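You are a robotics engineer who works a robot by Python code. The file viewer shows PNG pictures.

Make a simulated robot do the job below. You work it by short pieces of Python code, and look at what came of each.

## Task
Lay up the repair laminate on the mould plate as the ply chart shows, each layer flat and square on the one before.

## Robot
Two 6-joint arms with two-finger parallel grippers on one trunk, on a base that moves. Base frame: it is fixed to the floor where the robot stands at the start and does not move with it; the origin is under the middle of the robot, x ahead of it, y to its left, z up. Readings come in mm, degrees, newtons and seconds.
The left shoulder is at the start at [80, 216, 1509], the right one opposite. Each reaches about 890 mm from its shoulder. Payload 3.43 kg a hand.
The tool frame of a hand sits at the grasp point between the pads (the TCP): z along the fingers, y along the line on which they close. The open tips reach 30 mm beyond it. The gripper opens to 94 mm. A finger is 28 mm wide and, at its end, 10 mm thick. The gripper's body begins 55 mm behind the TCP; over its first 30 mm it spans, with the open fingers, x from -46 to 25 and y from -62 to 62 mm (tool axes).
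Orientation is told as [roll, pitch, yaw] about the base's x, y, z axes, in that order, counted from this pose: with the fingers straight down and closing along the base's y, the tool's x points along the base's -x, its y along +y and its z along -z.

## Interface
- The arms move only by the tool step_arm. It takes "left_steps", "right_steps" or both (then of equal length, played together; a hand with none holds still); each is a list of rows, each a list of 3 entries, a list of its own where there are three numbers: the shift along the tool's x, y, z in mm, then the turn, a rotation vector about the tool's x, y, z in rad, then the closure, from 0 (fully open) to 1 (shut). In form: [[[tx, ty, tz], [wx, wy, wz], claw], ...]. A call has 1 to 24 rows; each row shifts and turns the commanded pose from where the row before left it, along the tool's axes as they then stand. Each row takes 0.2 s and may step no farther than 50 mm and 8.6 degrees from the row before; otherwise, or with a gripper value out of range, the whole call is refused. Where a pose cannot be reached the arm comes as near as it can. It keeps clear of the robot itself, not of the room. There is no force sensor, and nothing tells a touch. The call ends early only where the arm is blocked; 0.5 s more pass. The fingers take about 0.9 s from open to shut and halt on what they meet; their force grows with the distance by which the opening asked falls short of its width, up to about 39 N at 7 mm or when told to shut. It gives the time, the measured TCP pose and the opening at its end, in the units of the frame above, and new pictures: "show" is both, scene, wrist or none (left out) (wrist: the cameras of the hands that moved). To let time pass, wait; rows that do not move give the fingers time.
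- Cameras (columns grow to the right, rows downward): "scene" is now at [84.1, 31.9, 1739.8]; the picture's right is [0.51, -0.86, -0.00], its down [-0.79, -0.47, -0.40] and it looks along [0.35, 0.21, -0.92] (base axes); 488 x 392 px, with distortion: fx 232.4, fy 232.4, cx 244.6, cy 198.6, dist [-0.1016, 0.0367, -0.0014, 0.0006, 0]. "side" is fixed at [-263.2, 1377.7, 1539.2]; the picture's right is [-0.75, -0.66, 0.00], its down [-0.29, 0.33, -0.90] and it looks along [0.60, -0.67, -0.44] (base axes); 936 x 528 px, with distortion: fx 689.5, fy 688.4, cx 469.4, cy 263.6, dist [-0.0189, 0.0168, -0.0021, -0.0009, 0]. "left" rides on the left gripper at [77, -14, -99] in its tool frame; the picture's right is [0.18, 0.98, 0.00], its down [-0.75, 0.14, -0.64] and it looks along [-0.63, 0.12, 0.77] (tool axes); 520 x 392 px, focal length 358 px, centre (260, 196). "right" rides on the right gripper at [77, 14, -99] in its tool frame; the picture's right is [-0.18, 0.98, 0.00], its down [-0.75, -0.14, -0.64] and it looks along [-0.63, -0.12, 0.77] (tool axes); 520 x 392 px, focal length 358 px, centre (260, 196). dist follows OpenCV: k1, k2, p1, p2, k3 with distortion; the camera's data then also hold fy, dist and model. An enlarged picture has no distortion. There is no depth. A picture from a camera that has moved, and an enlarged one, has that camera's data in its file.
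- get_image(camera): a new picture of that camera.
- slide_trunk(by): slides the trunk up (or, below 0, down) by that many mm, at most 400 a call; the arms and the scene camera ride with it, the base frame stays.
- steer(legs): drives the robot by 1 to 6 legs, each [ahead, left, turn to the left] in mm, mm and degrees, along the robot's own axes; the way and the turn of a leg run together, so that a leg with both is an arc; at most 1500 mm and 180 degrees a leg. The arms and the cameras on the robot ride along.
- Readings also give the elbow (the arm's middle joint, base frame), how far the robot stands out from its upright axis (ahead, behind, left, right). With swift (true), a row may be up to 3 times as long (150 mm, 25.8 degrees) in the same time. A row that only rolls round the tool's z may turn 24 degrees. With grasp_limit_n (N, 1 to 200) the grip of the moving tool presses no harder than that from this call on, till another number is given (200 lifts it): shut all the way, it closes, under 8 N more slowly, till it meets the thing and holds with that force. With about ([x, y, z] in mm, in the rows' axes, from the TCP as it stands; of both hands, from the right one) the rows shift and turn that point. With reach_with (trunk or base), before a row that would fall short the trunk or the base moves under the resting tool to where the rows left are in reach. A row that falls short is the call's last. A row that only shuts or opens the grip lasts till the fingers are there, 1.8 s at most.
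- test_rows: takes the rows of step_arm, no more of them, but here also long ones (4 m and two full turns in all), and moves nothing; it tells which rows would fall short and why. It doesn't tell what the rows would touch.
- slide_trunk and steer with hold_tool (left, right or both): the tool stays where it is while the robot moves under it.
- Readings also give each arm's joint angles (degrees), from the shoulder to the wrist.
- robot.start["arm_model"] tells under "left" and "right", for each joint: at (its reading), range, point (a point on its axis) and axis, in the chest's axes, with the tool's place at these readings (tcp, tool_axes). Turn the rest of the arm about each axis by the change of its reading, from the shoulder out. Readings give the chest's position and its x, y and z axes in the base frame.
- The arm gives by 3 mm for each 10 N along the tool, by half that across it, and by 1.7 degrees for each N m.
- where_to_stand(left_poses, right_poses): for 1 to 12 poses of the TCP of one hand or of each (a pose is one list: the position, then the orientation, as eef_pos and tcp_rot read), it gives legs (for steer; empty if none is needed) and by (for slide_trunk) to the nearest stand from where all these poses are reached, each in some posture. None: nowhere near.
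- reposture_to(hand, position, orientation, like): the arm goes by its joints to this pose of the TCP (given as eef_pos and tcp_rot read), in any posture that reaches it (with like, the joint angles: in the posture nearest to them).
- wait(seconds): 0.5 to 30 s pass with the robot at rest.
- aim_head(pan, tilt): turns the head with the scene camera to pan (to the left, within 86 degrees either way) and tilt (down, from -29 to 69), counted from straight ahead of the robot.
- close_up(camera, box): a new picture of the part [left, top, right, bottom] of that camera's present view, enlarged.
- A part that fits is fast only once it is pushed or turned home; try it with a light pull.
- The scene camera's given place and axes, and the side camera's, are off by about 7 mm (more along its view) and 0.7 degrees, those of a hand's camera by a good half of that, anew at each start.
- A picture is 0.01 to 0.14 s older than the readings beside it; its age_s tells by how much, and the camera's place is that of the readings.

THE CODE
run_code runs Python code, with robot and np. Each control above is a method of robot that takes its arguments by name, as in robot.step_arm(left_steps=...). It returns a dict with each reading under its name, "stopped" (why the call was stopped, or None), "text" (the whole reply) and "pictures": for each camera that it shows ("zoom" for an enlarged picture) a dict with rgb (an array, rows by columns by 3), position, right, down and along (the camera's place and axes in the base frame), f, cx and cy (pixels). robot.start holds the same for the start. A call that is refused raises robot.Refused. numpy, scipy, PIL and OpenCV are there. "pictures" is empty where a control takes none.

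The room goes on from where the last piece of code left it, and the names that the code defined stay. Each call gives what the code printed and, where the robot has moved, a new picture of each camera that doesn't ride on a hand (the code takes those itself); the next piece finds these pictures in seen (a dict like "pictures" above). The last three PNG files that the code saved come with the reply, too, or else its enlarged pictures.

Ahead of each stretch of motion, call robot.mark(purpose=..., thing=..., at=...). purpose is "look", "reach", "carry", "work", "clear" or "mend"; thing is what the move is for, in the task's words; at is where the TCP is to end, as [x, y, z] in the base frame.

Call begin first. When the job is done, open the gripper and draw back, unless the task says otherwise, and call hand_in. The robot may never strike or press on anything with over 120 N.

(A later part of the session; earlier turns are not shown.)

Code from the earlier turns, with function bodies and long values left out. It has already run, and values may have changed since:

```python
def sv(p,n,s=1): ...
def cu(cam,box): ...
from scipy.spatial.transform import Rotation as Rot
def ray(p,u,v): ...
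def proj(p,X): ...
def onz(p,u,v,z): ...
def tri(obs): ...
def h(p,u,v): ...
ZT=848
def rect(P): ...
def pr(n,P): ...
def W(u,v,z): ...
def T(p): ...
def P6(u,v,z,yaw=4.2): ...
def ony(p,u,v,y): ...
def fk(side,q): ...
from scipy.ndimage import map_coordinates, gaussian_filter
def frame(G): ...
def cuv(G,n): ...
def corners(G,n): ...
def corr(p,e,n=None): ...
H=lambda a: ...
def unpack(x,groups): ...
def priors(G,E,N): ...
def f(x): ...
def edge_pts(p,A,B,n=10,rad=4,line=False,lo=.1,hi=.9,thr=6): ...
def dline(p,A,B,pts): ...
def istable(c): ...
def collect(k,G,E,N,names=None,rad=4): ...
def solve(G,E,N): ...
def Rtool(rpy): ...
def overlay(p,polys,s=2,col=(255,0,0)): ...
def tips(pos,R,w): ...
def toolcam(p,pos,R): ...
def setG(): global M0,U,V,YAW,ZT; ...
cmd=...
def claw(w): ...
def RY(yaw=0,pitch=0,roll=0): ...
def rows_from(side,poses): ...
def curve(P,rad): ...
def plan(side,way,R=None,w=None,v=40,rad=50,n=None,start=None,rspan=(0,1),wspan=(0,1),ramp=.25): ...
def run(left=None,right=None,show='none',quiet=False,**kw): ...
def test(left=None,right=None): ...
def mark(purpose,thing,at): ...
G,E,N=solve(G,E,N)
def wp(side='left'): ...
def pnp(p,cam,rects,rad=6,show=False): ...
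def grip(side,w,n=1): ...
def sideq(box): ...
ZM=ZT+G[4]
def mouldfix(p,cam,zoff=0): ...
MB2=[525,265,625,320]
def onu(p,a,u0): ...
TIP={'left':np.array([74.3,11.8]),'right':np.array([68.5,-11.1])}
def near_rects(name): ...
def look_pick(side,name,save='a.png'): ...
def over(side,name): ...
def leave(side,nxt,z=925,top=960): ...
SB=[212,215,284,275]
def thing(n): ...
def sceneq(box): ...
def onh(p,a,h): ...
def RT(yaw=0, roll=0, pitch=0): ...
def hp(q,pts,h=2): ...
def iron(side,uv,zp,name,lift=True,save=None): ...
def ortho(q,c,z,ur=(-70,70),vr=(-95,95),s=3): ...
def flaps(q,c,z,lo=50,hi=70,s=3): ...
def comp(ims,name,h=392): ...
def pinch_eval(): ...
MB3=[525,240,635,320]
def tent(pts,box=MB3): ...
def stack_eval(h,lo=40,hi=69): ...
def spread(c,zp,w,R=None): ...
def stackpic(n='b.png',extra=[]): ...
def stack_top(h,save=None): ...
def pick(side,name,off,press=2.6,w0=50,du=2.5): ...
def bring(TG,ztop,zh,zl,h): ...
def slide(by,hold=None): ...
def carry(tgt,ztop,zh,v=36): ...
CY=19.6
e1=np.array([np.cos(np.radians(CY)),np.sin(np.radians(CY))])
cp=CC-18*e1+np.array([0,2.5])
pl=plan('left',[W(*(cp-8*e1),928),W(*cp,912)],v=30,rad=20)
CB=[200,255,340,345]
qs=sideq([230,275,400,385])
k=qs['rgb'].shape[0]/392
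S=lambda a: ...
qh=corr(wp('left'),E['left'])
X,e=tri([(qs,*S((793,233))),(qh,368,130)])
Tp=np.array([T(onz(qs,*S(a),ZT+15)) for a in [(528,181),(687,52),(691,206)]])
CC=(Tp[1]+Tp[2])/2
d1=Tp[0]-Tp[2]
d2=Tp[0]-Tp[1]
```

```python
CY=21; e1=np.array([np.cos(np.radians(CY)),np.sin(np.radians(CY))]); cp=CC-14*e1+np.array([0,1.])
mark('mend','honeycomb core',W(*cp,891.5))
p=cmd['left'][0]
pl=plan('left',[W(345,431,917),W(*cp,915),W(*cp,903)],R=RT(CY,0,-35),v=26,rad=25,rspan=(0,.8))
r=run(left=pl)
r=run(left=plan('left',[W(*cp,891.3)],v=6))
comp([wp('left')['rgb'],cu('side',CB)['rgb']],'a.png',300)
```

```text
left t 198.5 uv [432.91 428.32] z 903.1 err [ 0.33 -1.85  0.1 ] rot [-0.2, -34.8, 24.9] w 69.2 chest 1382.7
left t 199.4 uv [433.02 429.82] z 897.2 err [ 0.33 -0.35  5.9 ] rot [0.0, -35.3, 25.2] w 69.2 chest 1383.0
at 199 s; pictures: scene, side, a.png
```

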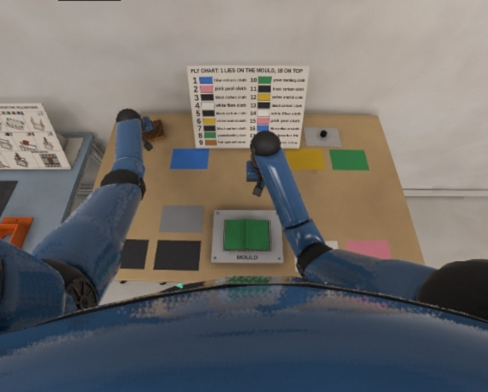

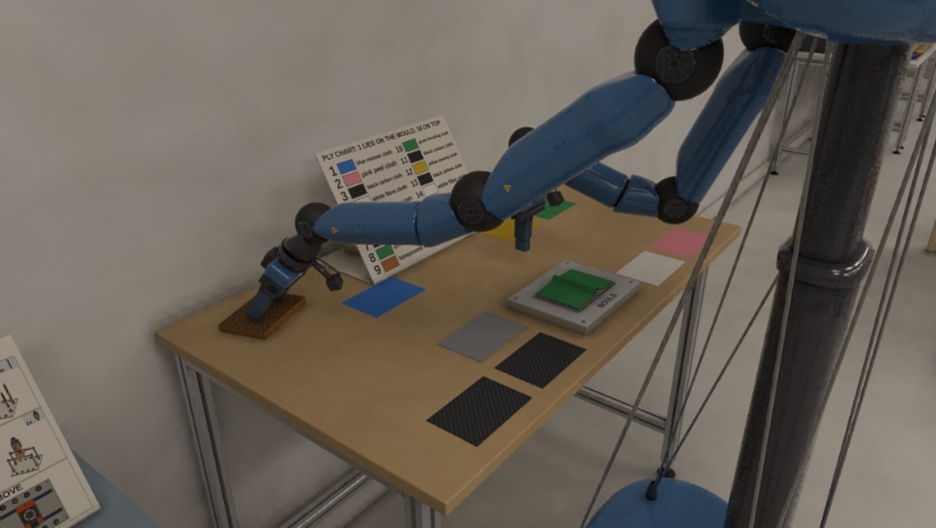

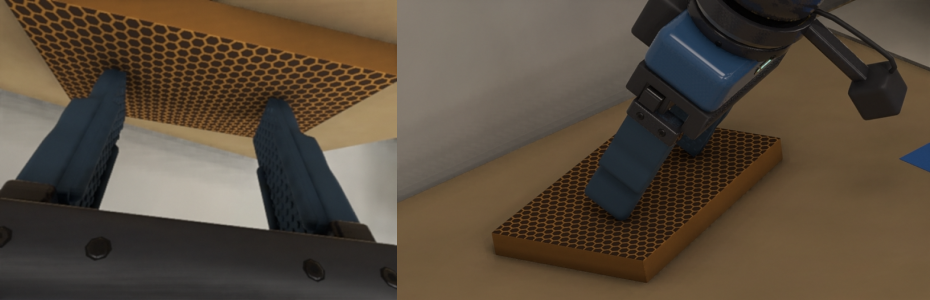

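```python
def coremask(im):
    im=im.astype(float); return gaussian_filter(((im[...,0]>im[...,2]*1.3)&(im[...,2]<62)).astype(float),3)>.5
m0=coremask(wp('left')['rgb'])
mark('work','honeycomb core',W(177,221,892.7))
r=run(left=plan('left',[W(390,428,892.5)],R=RT(14,0,-35),v=14))
m1=coremask(wp('left')['rgb']); iou=(m0&m1).sum()/(m0|m1).sum(); print('iou',iou,m0.sum())
if iou>.85:
    r=run(left=plan('left',[W(180,418,892.7),W(177,221,892.7)],R=RT(0,0,-35),v=24,rad=32,rspan=(0,.3),ramp=.15))
comp([wp('left')['rgb'],cu('side',[330,250,520,370])['rgb']],'a.png')
```

```text
left t 200.7 uv [391.06 427.59] z 896.5 err [ 1.08 -0.33  4.  ] rot [0.0, -35.3, 18.1] w 69.2 chest 1382.9
iou 0.8894720727813498 67628
left t 205.1 uv [176.43 219.73] z 896.9 err [-0.48 -1.31  4.2 ] rot [0.9, -35.2, 3.6] w 69.2 chest 1383.0
at 205 s; pictures: scene, side, a.png
```

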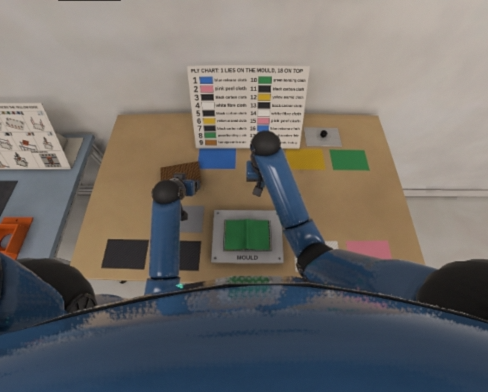

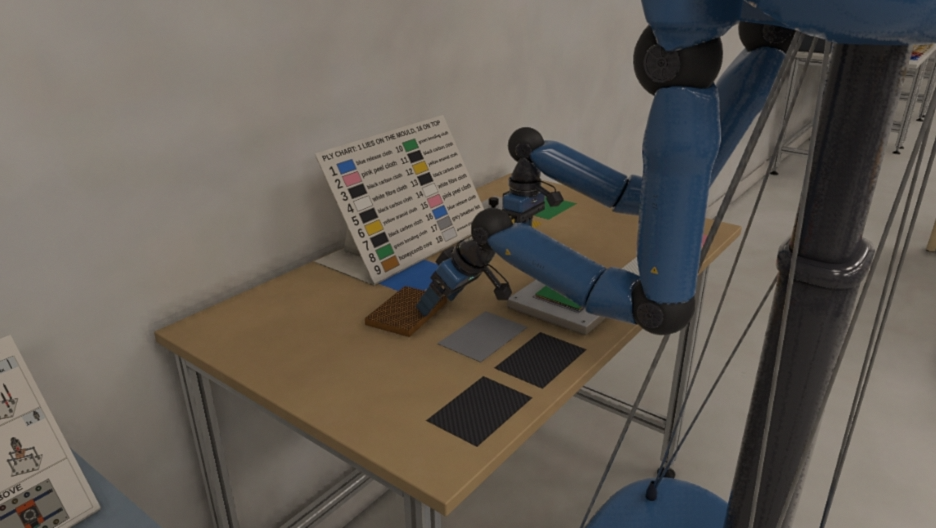

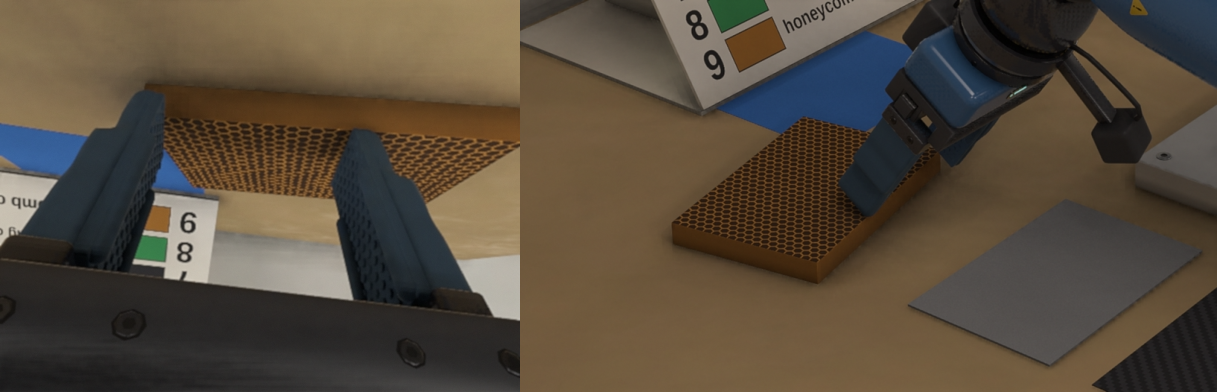

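```python
mark('clear','honeycomb core',W(177,221,973))
r=slide(80)
zs=sideq([340,240,490,350]); sv(zs,'a.png')
zc=corr(cu('scene',[150,125,290,215]),E['scene'],N['sc1']); sv(zc,'b.png',2)
```

```text
left err [ 0.12 -1.91  0.8 ] [0.1, -35.0, 3.8]
right err [-0.86 -1.32 -0.7 ] [0.1, -0.1, 3.9]
chest 1383.0 -> [89.4, 279.4, 1463.3] None
at 207 s; pictures: scene, side, a.png, b.png
```

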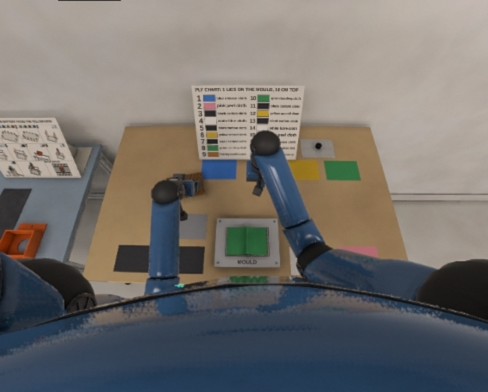

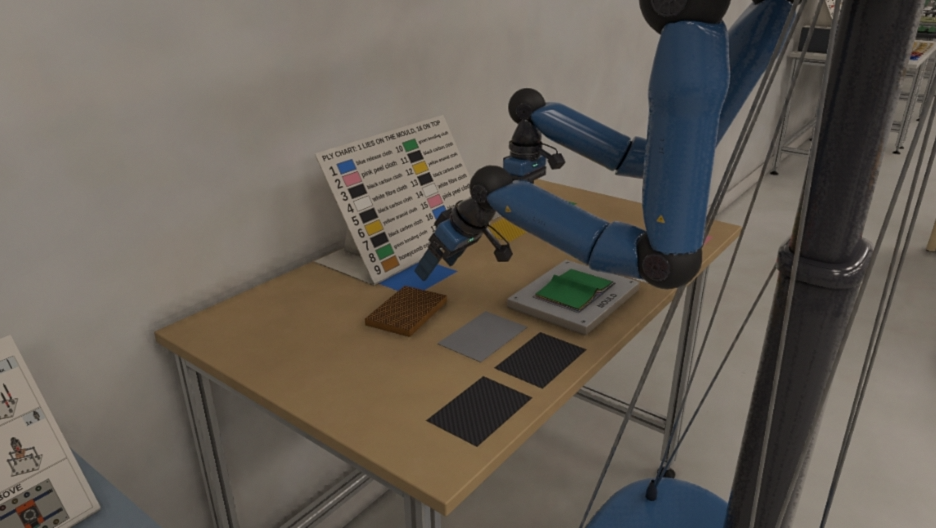

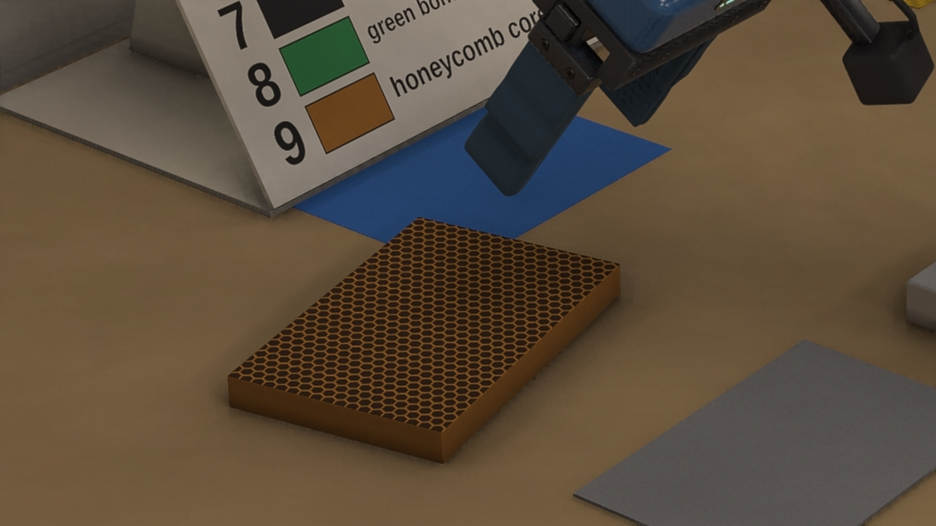

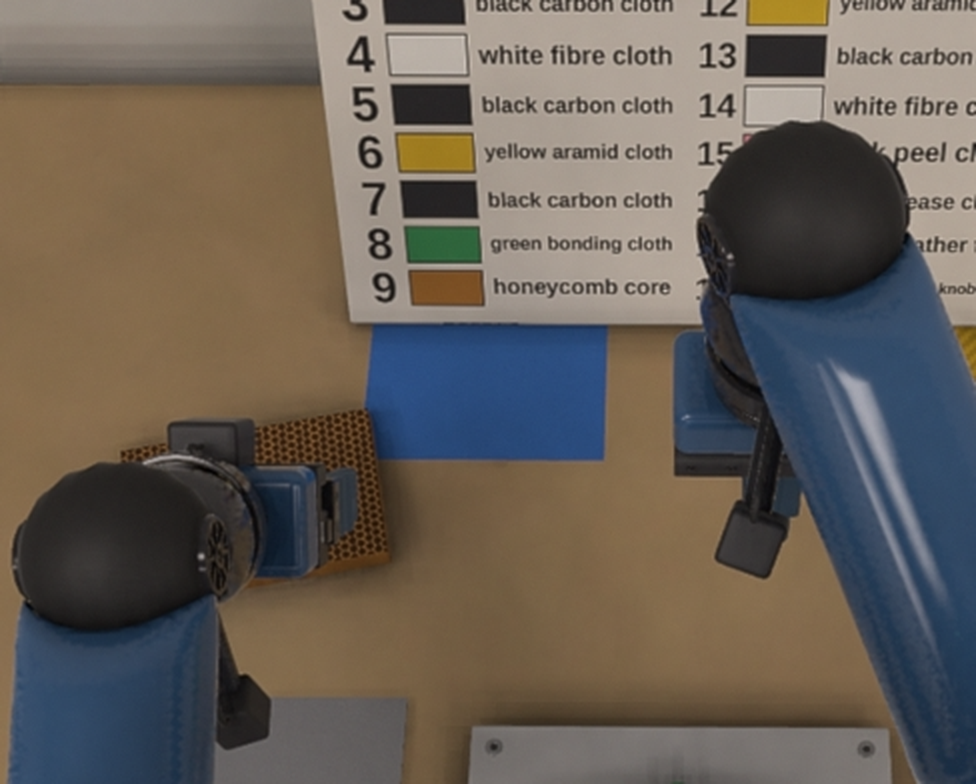

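```python
Tp=np.array([T(onz(zs,*a,ZT+15)) for a in [(228,376),(419,217),(620,265),(442,431)]]); print(Tp,rect(Tp))
CC=Tp.mean(0); CY=np.mean(rect(Tp)[3:]); 
def ax(y): return np.array([np.cos(np.radians(y)),np.sin(np.radians(y))]),np.array([-np.sin(np.radians(y)),np.cos(np.radians(y))])
def ends(c,y,half):
    e1,e2=ax(y); return c+half*e2+3.5*e1+2.8*e2, c-half*e2+4*e1+3.4*e2
aL,aR=ends(CC,CY,75+10.5+8); print(aL,aR)
mark('reach','honeycomb core',W(*aL,884))
pl=plan('left',[W(*aL,950),W(*aL,905)],R=RT(CY),w=0,v=30,rad=30,rspan=(0,.85),wspan=(0,.5))
pr_=plan('right',[W(*aR,1022)],R=RT(CY),n=len(pl)+1)
print(test(left=pl,right=pr_))
r=run(left=pl,right=pr_)
r=slide(-117,'left')
CB2=[340,250,490,350]
comp([wp('left')['rgb'],wp('right')['rgb']],'a.png'); sv(sideq(CB2),'b.png')
```

```text
[[264.92 338.23]
 [297.12 189.82]
 [198.88 170.58]
 [168.14 317.61]] (array([232.27, 254.06]), np.float64(151.04016240024038), np.float64(99.52296084169168), np.float64(12.026325429622032), np.float64(11.552061074458637))
[216.02 349.04] [254.59 166.68]
Traceback (most recent call last):
  File "code77", line 11, in <module>
    print(test(left=pl,right=pr_))
          ~~~~^^^^^^^^^^^^^^^^^^^
  File "code13", line 53, in test
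    return robot.test_rows(**{k+'_steps':rows_from(k,v) for k,v in PL.items()})['text']
           ~~~~~~~~~~~~~~~^^^^^^^^^^^^^^^^^^^^^^^^^^^^^^^^^^^^^^^^^^^^^^^^^^^^^
Refused: give rows for one hand, or as many for the one as for the other
at 207 s; pictures: none, as the robot has not moved
```

```python
pr_=plan('right',[W(*aR,1022)],R=RT(CY),n=9)
pl=plan('left',[W(*aL,950),W(*aL,905)],R=RT(CY),w=0,n=9,rad=30,rspan=(0,.95),wspan=(0,.5))
t=test(left=pl,right=pr_); print(t)
if 'every row' in t:
    r=run(left=pl,right=pr_)
    r=slide(-117,'left')
    CB2=[340,250,490,350]
    comp([wp('left')['rgb'],wp('right')['rgb']],'a.png'); sv(sideq(CB2),'b.png')
```

```text
every row is in reach
left t 208.9 uv [215.94 347.84] z 905.3 err [ 0.01 -1.2   0.3 ] rot [0.0, 0.1, 15.9] w 0.0 chest 1463.3
right t 208.9 uv [252.12 166.21] z 1023.3 err [-2.43 -0.64  1.3 ] rot [-0.3, -0.1, 15.8] w 0.1 chest 1463.3
left err [ 0.41 -1.1   0.5 ] [0.0, 0.0, 15.9]
right err [-2.73 -1.54  3.  ] [-0.2, -0.2, 15.8]
chest 1463.3 -> [91.3, 279.4, 1349.8] None
at 211 s; pictures: scene, side, a.png, b.png
```

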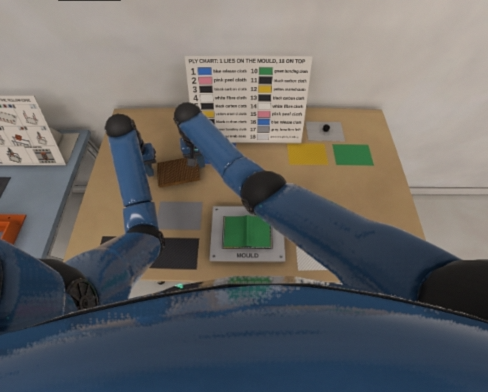

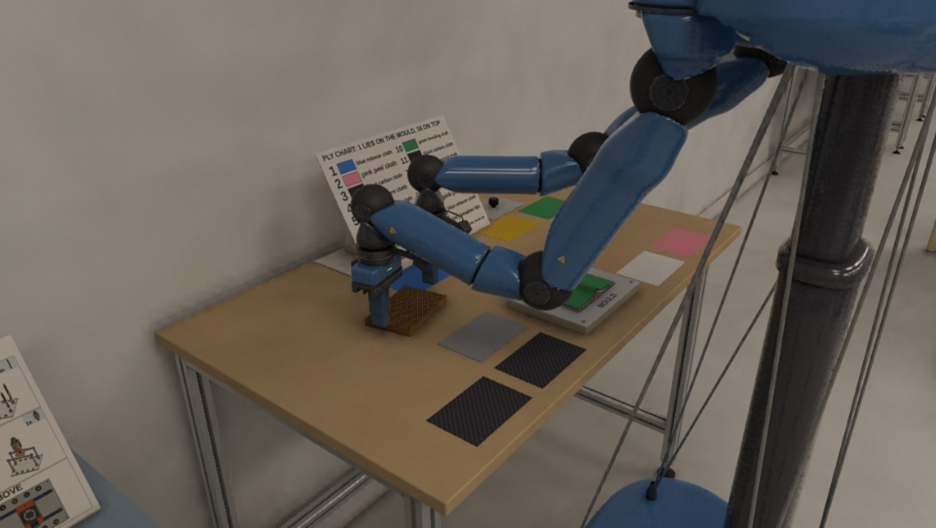

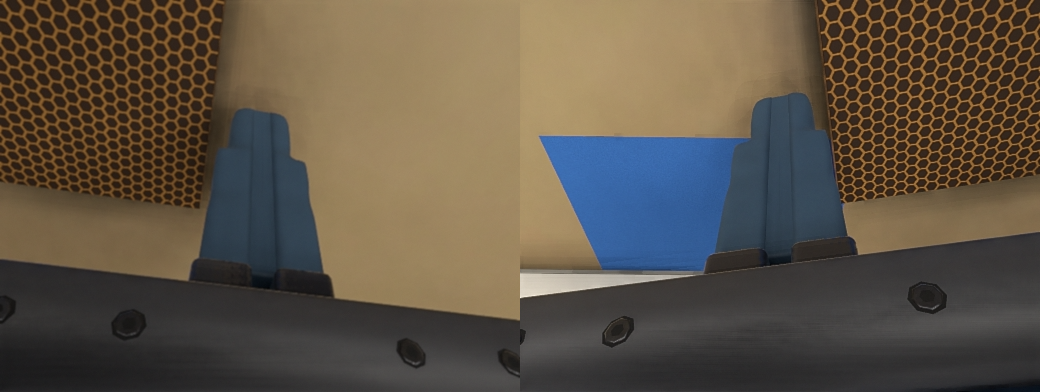

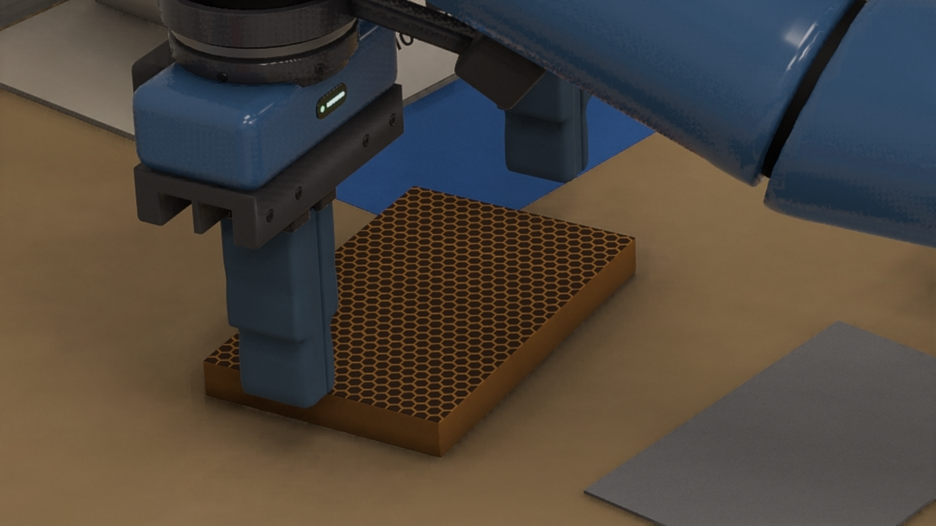

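```python
e1,e2=ax(CY); gaps={}
for side,pts in [('left',[(224,0),(199,207)]),('right',[(295,0),(322,204)])]:
    q=corr(wp(side),E[side]); tip=T(q['position'])+TIP[side][0]*e1+TIP[side][1]*e2
    A,Bp=[T(onz(q,*a,ZT+15)) for a in pts]
    print(side,'face dist',(A-tip)@e2,(Bp-tip)@e2,'far corner along',(Bp-tip)@e1,'tip height',q['position'][2]-ZT-123.4)
    gaps[side]=(abs(((A+Bp)/2-tip)@e2),(Bp-tip)@e1-50)
zl,zr=884.5,883.0
dL=gaps['left'][1]*e1; dR=gaps['right'][1]*e1; print(dL,dR)
pl=plan('left',[W(*(aL+dL),zl)],n=4); pr_=plan('right',[W(*(aR+dR),zr)],n=4)
t=test(left=pl,right=pr_); print(t)
if 'every row' in t:
    r=run(left=pl,right=pr_)
    comp([wp('left')['rgb'],wp('right')['rgb']],'a.png',300)
```

```text
left face dist -18.756275336552235 -19.249174531568286 far corner along 47.512989150470524 tip height 23.44553072706603
right face dist 16.728108292969747 17.958690314311127 far corner along 53.907832818503735 tip height 25.4926406091175
[-2.43 -0.51] [3.83 0.8 ]
every row is in reach
left t 212.2 uv [213.36 348.13] z 885.5 err [-0.2  -0.42  1.  ] rot [0.0, 0.1, 15.9] w 0.0 chest 1349.8
right t 212.2 uv [256.02 167.54] z 884.2 err [-2.39 -0.11  1.2 ] rot [-0.2, -0.1, 15.8] w 0.1 chest 1349.8
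at 212 s; pictures: scene, side, a.png
```

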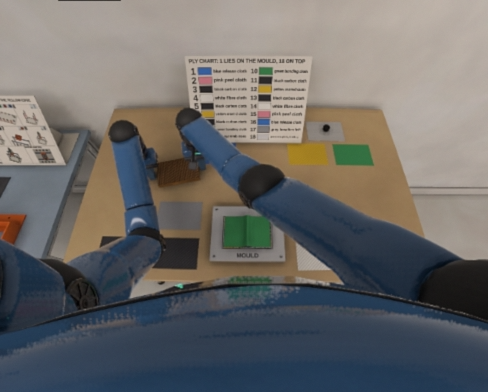

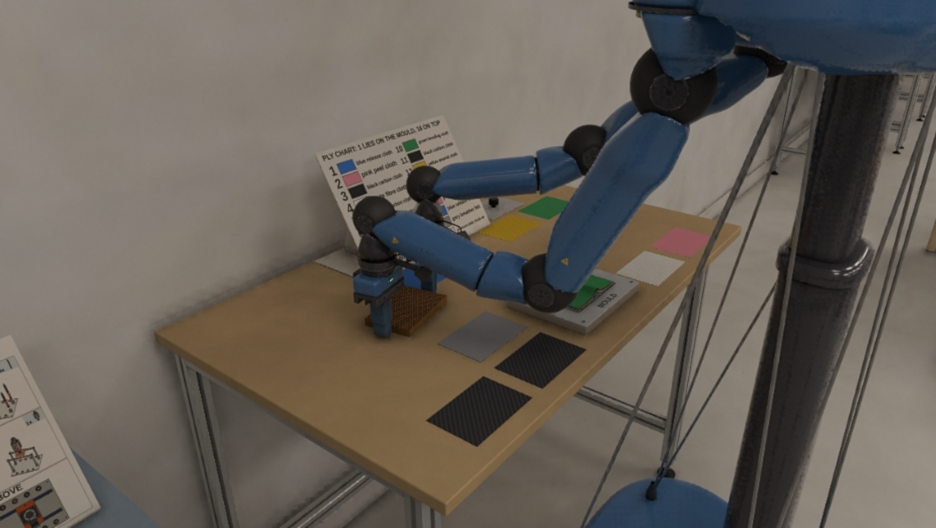

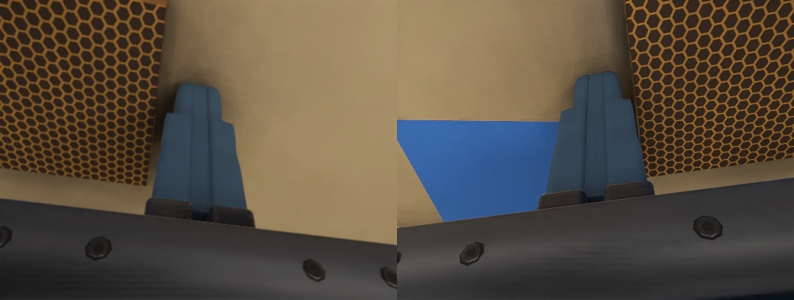

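```python
def sep(r): return (T(r['left_eef_pos'])-T(r['right_eef_pos']))@e2, (T(cmd['left'][0])-T(cmd['right'][0]))@e2
print('before',sep(r))
bL=T(cmd['left'][0])-11.9*e2; bR=T(cmd['right'][0])+10.2*e2
r=run(left=plan('left',[W(*bL,zl-.5)],n=4),right=plan('right',[W(*bR,zr+.5)],n=4))
print('after',sep(r))
comp([wp('left')['rgb'],wp('right')['rgb']],'a.png',300); comp([cu('side',CB2)['rgb']],'b.png')
```

```text
before (np.float64(185.4989266021837), np.float64(186.4000000000001))
left t 213.5 uv [217.57 338.3 ] z 884.6 err [1.45 1.52 0.6 ] rot [0.2, 0.0, 16.0] w 0.0 chest 1347.9
right t 213.5 uv [253.27 173.95] z 884.5 err [-2.8  -3.72  1.  ] rot [-0.5, -0.1, 15.8] w 0.1 chest 1347.9
after (np.float64(168.18254968882079), np.float64(164.30000000000007))
at 213 s; pictures: scene, side, a.png, b.png
```

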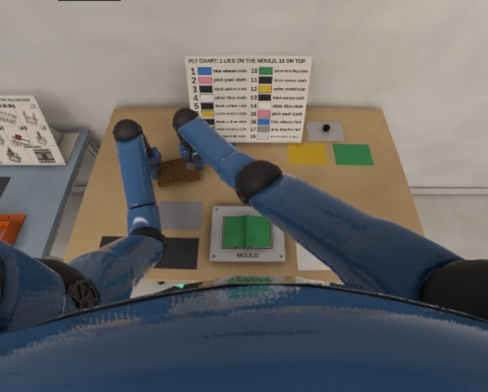

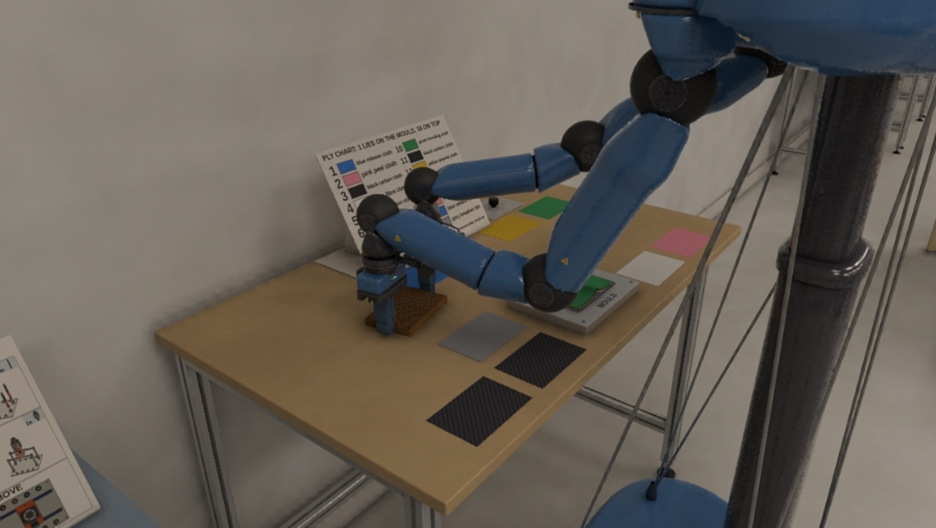

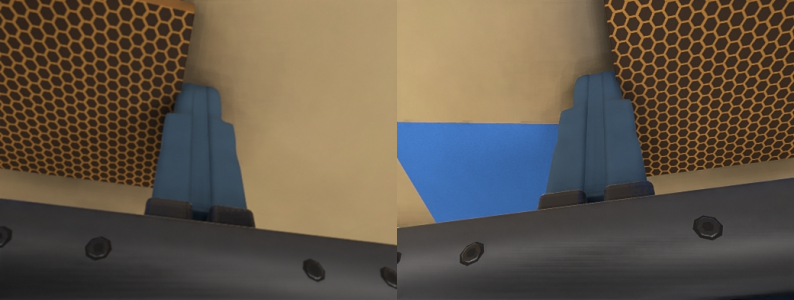

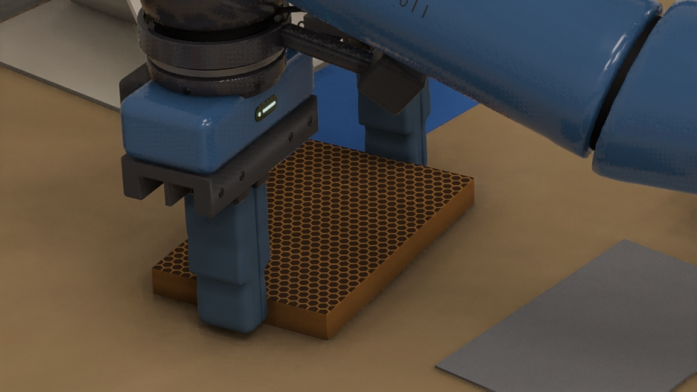

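```python
bL=bL-.7*e2; bR=bR+.7*e2
mark('carry','honeycomb core',W(3,85,909))
r=run(left=plan('left',[W(*bL,zl+4)],n=2),right=plan('right',[W(*bR,zr+5)],n=2))
r=slide(62); print(sep(r))
comp([wp('left')['rgb'],wp('right')['rgb']],'a.png',300); zs=sideq([340,220,490,340]); sv(zs,'b.png')
```

```text
left t 214.1 uv [217.58 337.1 ] z 889.6 err [1.36 1.   1.1 ] rot [0.6, 0.1, 16.0] w 0.0 chest 1347.9
right t 214.1 uv [255.03 174.73] z 888.7 err [-0.91 -3.49  0.7 ] rot [-0.7, -0.1, 15.9] w 0.1 chest 1347.9
left err [1.06 2.5  0.1 ] [0.6, 0.1, 16.0]
right err [ 0.39 -3.59  0.  ] [-0.7, -0.1, 15.9]
chest 1347.9 -> [91.2, 279.5, 1408.0] None
(np.float64(168.57647960153767), np.float64(162.90000000000003))
at 215 s; pictures: scene, side, a.png, b.png
```

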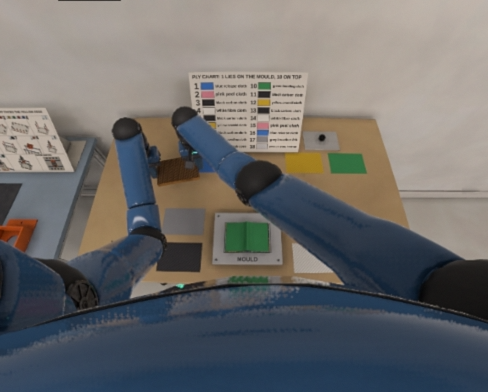

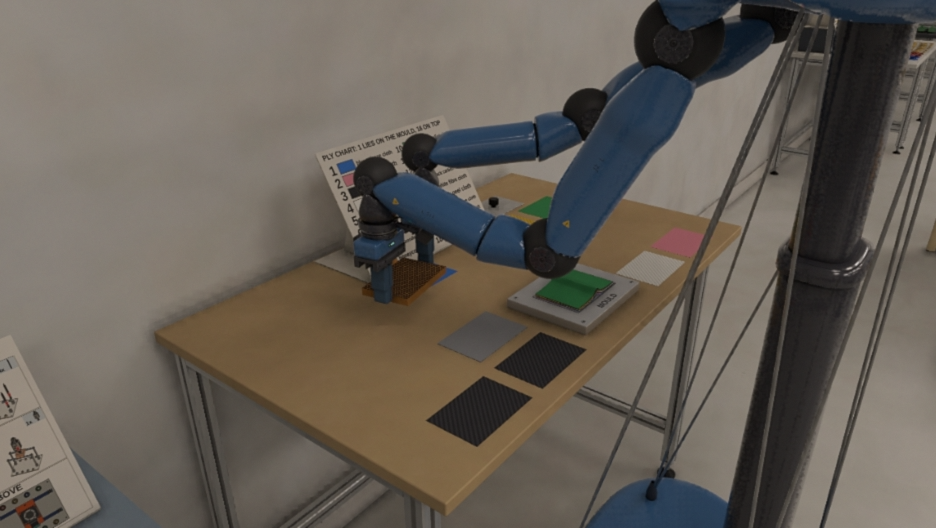

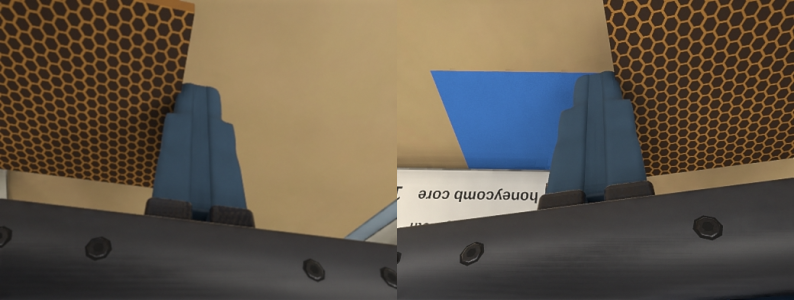

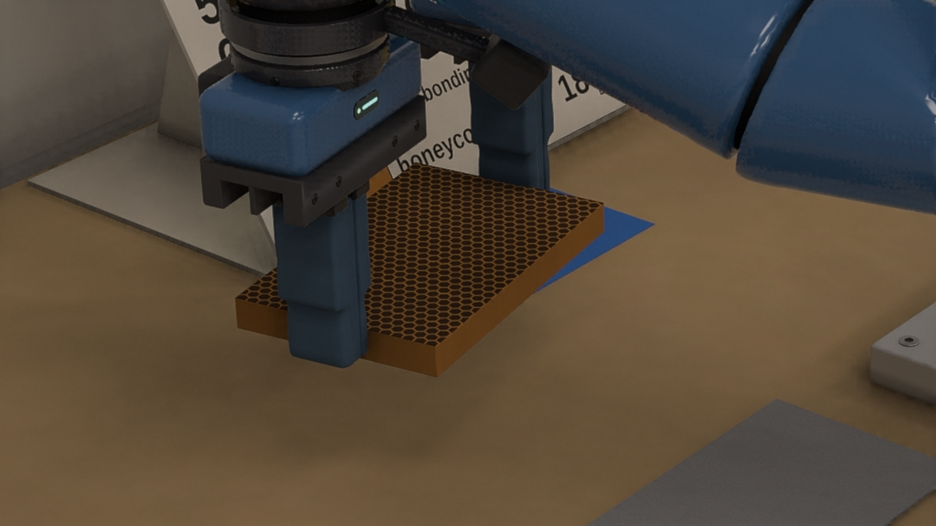

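```python
Tp=np.array([T(onz(zs,*a,ZT+15+66)) for a in [(235,298),(415,164),(604,203),(436,346)]]); print(rect(Tp))
CC=Tp.mean(0); CY=np.mean(rect(Tp)[3:])
def both(c0,way,dyaw,v=18,n=None,rspan=(0,1)):
    # c0: 3D point riding with both hands; way: its path
    base=plan('left',way,start=[c0,np.eye(3),0],R=Rot.from_euler('z',dyaw,degrees=True).as_matrix(),v=v,n=n,rad=60,rspan=rspan,ramp=.2)
    return {k:[[p+Rm@(cmd[k][0]-c0),Rm@cmd[k][1],cmd[k][2]] for p,Rm,_ in base] for k in('left','right')}
zc0=cmd['left'][0][2]
PL=both(W(*CC,zc0),[W(*(CC*.55),936),W(0,.8,936)],-CY,v=19)
t=test(**PL); print(len(PL['left']),t)
if 'every row' in t:
    r=run(**PL); e1,e2=ax(0); print(sep(r))
    comp([wp('left')['rgb'],wp('right')['rgb']],'a.png',392); comp([cu('side',MB3)['rgb'],cu('scene',SB)['rgb']],'b.png')
```

```text
(array([232.57, 254.83]), np.float64(149.48354847002344), np.float64(99.29899939783618), np.float64(11.608583934787596), np.float64(12.147923378565412))
23 every row is in reach
left t 220.5 uv [ 0.41 85.1 ] z 937.0 err [-0.37  1.27  1.  ] rot [0.8, -0.1, 4.3] w 0.0 chest 1408.0
right t 220.5 uv [  5.78 -81.5 ] z 935.8 err [-1.37 -2.5   0.3 ] rot [-0.7, 0.0, 3.8] w 0.1 chest 1408.0
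(np.float64(166.60334268637476), np.float64(162.9105205265697))
at 221 s; pictures: scene, side, a.png, b.png
```

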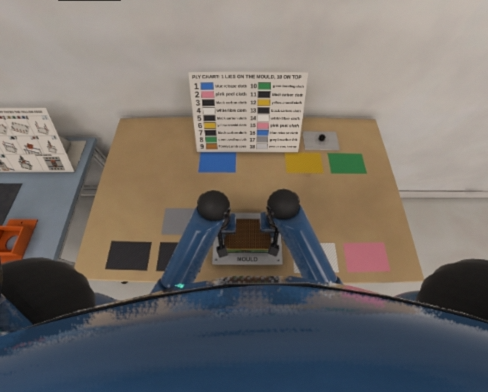

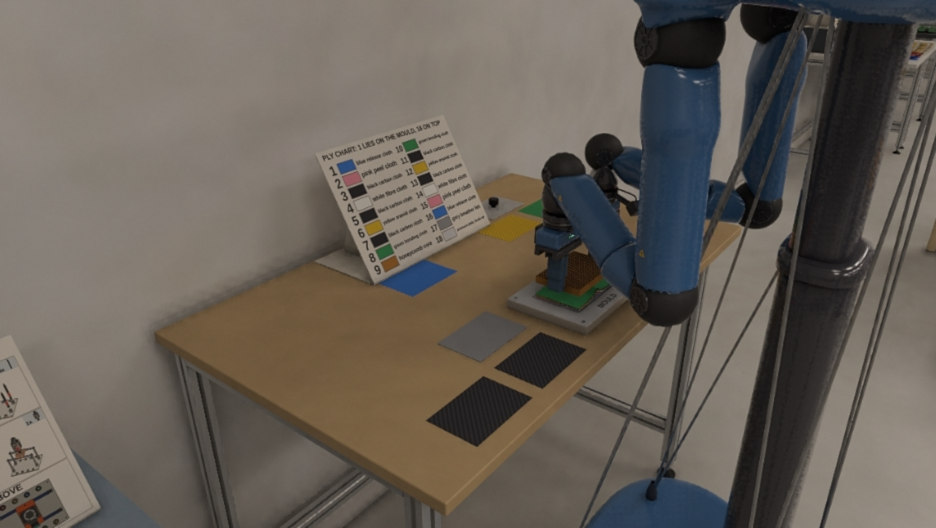

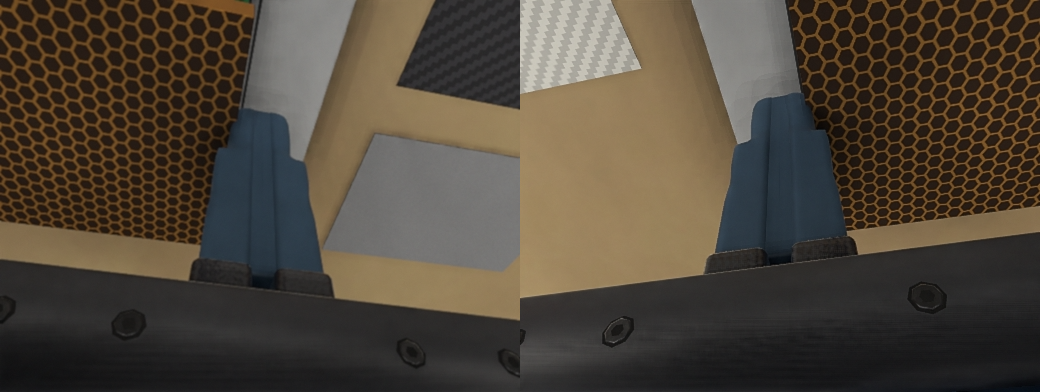

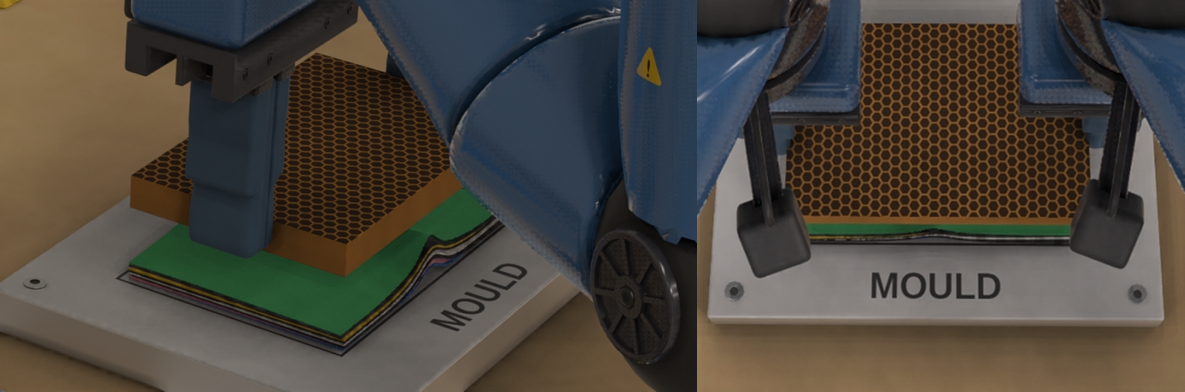

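```python
qs=sideq(MB3); k=qs['rgb'].shape[0]/392; zt_=ZT+15+51.8
P=np.array([T(onz(qs,a[0]*k,a[1]*k,zt_)) for a in [(131,175),(320,54),(348,245)]]); print(P,(P[1]+P[2])/2)
print('bottom',T(onz(qs,131*k,208*k,zt_-15)),T(onz(qs,346*k,277*k,zt_-15)))
qc=corr(cu('scene',SB),E['scene'],N['sc1'])
print('screws',[T(onz(qc,a[0]-697,a[1],ZM+.5)) for a in [(734,290),(1136,294)]])
print('scene',[T(onz(qc,a[0]-697,a[1],zt_)) for a in [(787,165),(1089,170),(815,216),(1070,218),(870,23),(1010,24)]])
```

```text
[[ 49.86  74.14]
 [ 47.64 -74.86]
 [-50.15  74.05]] [-1.26 -0.4 ]
bottom [49.31 73.92] [-49.57  72.59]
screws [array([-76.9 , 101.41]), array([ -77.5 , -102.01])]
scene [array([-24.68,  73.06]), array([-26.22, -75.72]), array([-49.83,  58.32]), array([-49.98, -65.52]), array([49.99, 33.71]), array([ 49.9 , -38.29])]
at 221 s; pictures: 404_zoom.png, 405_zoom.png
```

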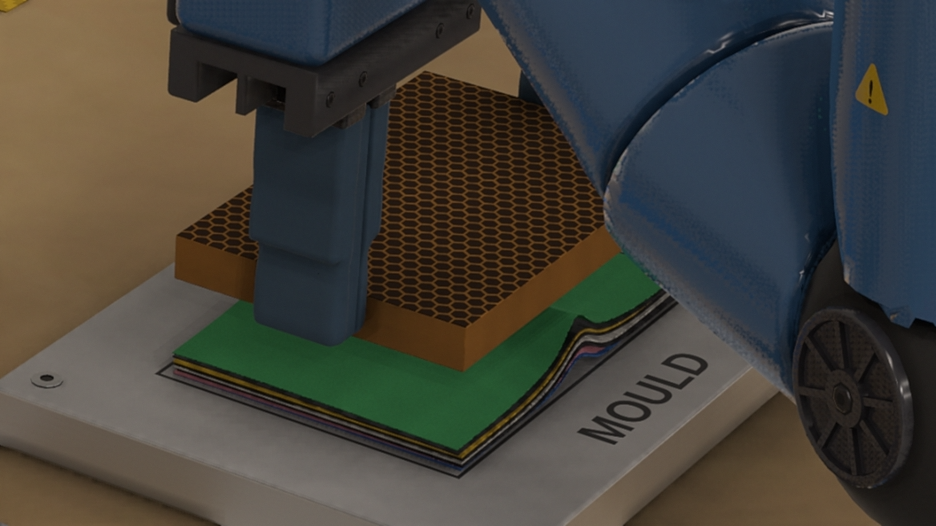

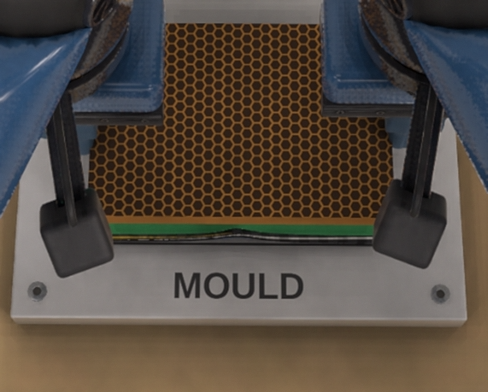

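```python
zc0=cmd['left'][0][2]
PL=both(W(0,-.8,zc0),[W(.3,.7,zc0-8),W(.3,.7,908.3)],0,v=5)
r=run(**PL); print(sep(r))
comp([wp('left')['rgb'],wp('right')['rgb']],'a.png',300); sv(cu('side',MB2),'b.png')
```

```text
left t 222.2 uv [ 1.2  86.25] z 911.0 err [0.14 0.95 2.7 ] rot [0.6, -0.1, 4.1] w 0.0 chest 1407.2
right t 222.2 uv [  5.29 -79.96] z 910.3 err [-2.17 -2.52  2.5 ] rot [-0.6, -0.1, 3.7] w 0.1 chest 1407.2
(np.float64(166.21166466529516), np.float64(162.91052052656974))
at 222 s; pictures: scene, side, a.png, b.png
```

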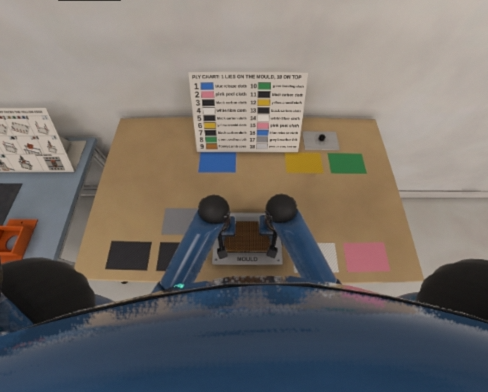

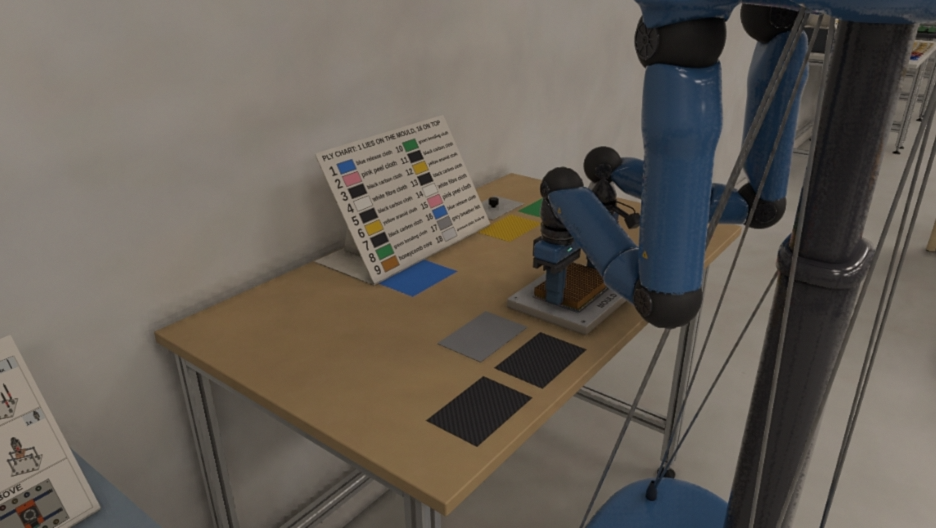

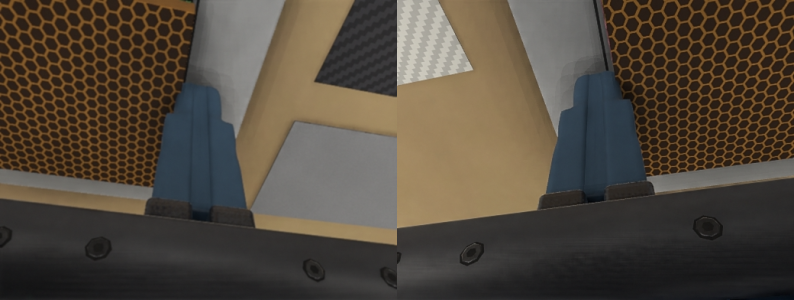

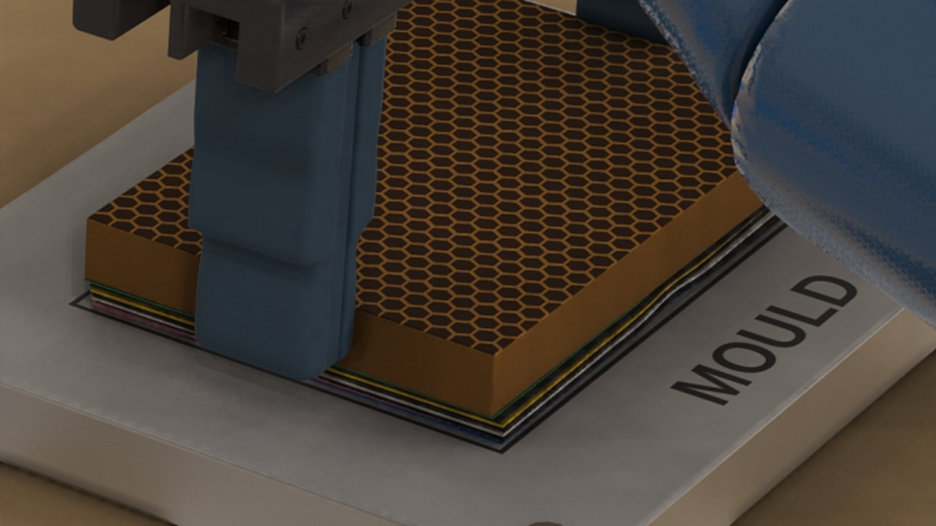

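```python
pL,pR=T(cmd['left'][0]),T(cmd['right'][0])
aL=over('left','k5'); aR=over('right','greenF')
mark('clear','honeycomb core',W(*aR,920))
pl=plan('left',[W(pL[0],pL[1]+7,911)],n=3,ramp=.01); pr_=plan('right',[W(pR[0],pR[1]-7,910.5)],n=3,ramp=.01)
p2=plan('right',[W(pR[0],pR[1]-40,932),W(aR[0]-30,aR[1]+20,938),W(*aR,920)],R=RY(0),w=36,start=pr_[-1],wspan=(.2,.6),v=40)
pl+=plan('left',[W(pL[0],pL[1]+40,932),W(*aL,930)],R=RY(0),w=36,start=pl[-1],wspan=(.45,1),n=9)
pr_+=p2; pl+=[pl[-1]]*(len(pr_)-len(pl))
t=test(left=pl,right=pr_); print(len(pl),t)
if 'every row' in t:
    r=run(left=pl,right=pr_)
    sv(cu('side',[520,255,630,322]),'b.png'); comp([cu('scene',[205,205,290,275])['rgb']],'a.png')
    offR=look_pick('right','greenF',None)
```

```text
19 every row is in reach
left t 226.6 uv [-59.92 232.97] z 930.4 err [1.08 0.15 0.4 ] rot [0.0, -0.2, 4.0] w 35.3 chest 1407.1
right t 226.6 uv [ 318.25 -406.64] z 921.1 err [-4.17 -0.21  1.1 ] rot [0.1, 0.0, 4.0] w 36.0 chest 1407.1
pnp [1.25 0.06 1.73 0.04 0.04 0.01] tips-cloth [-3.53  0.17] height 39.5 tip-cmd, touch cmd z [ -6.93  -3.23 880.53]
at 227 s; pictures: scene, side, b.png, a.png
```

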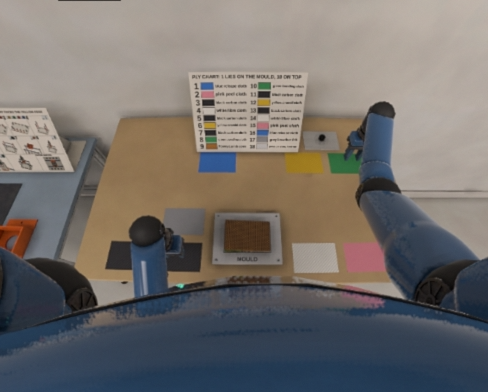

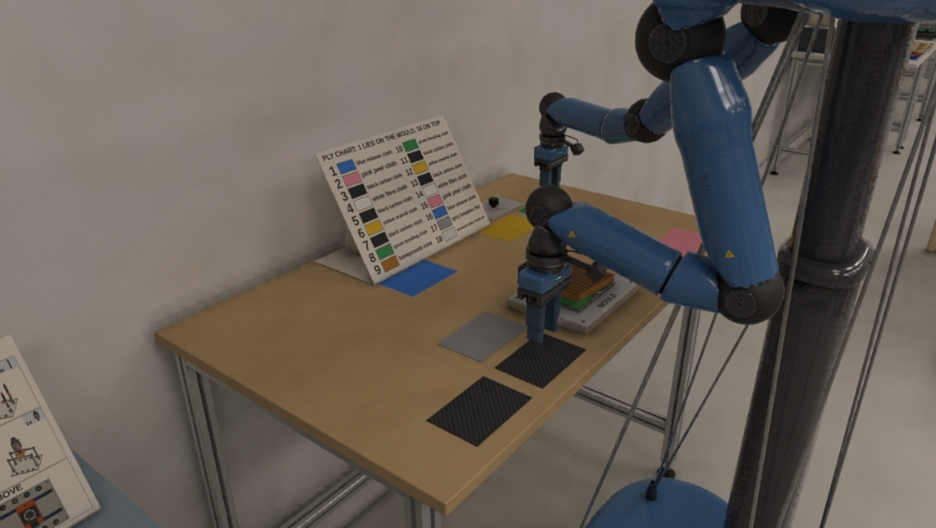

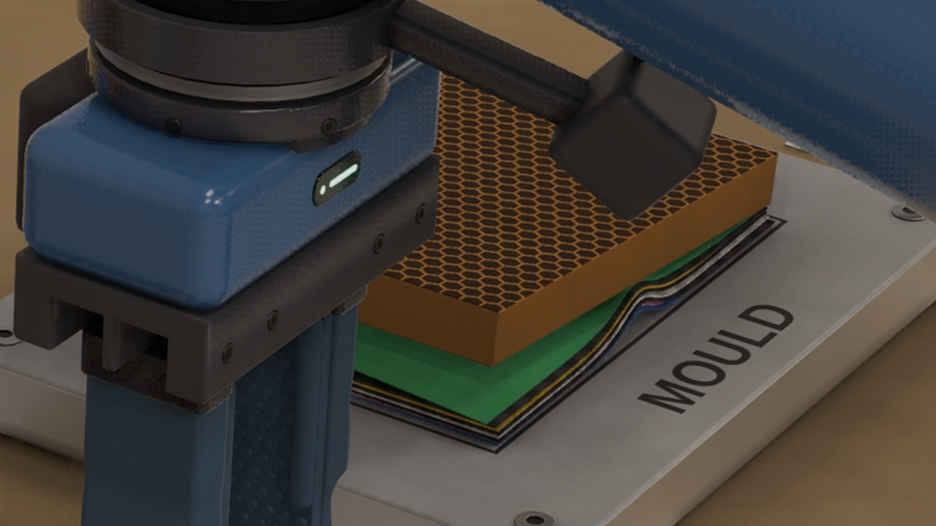

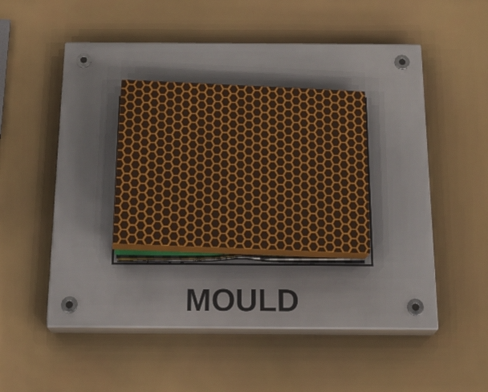

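```python
qs=sideq([520,255,630,322]); qc=corr(cu('scene',[205,205,290,275]),E['scene'],N['sc1'])
print('screws',[T(onz(qc,*a,ZM+.5)) for a in [(69,304),(415,307),(402,62),(84,60)]])
for nm,a,b in [('NL',(498,311),(113,244)),('NR',(776,154),(371,253))]:
    X,e=tri([(qs,*a),(qc,*b)]); print(nm,T(X),X[2]-ZM,e)
    f={'NL':(122,80),'NR':(365,92)}[nm]; print('  far',T(onz(qc,*f,X[2])))
r=pick('right','greenF',offR,w0=36)
```

```text
screws [array([-77.03, 101.43]), array([ -77.4 , -102.61]), array([  76.75, -102.82]), array([ 76.87, 101.09])]
NL [-49.17  73.85] 36.35831042139739 [0.46 0.46]
  far [50.26 72.78]
NR [-49.66 -75.82] 19.52618158524001 [0.38 0.38]
  far [ 49.49 -76.28]
right t 228.1 uv [ 327.43 -408.7 ] z 880.7 err [-0.89 -1.87  3.07] rot [0.0, 0.0, 4.0] w 36.0 chest 1407.3
tips on cloth [ 4.84 -0.27] h -0.21826585549038668
right t 233.2 uv [ 326.96 -408.26] z 880.7 err [-1.39 -1.47  3.07] rot [0.0, -0.1, 4.0] w 0.1 chest 1407.1
L v=69.7 a=3.0 far=49.3 | R v=-69.7 a=8.5 far=50.0 | yaw 5.8 (far corners 0.3) centre [-3.31  0.  ] slack 10.7
at 233 s; pictures: scene, side, a.png
```

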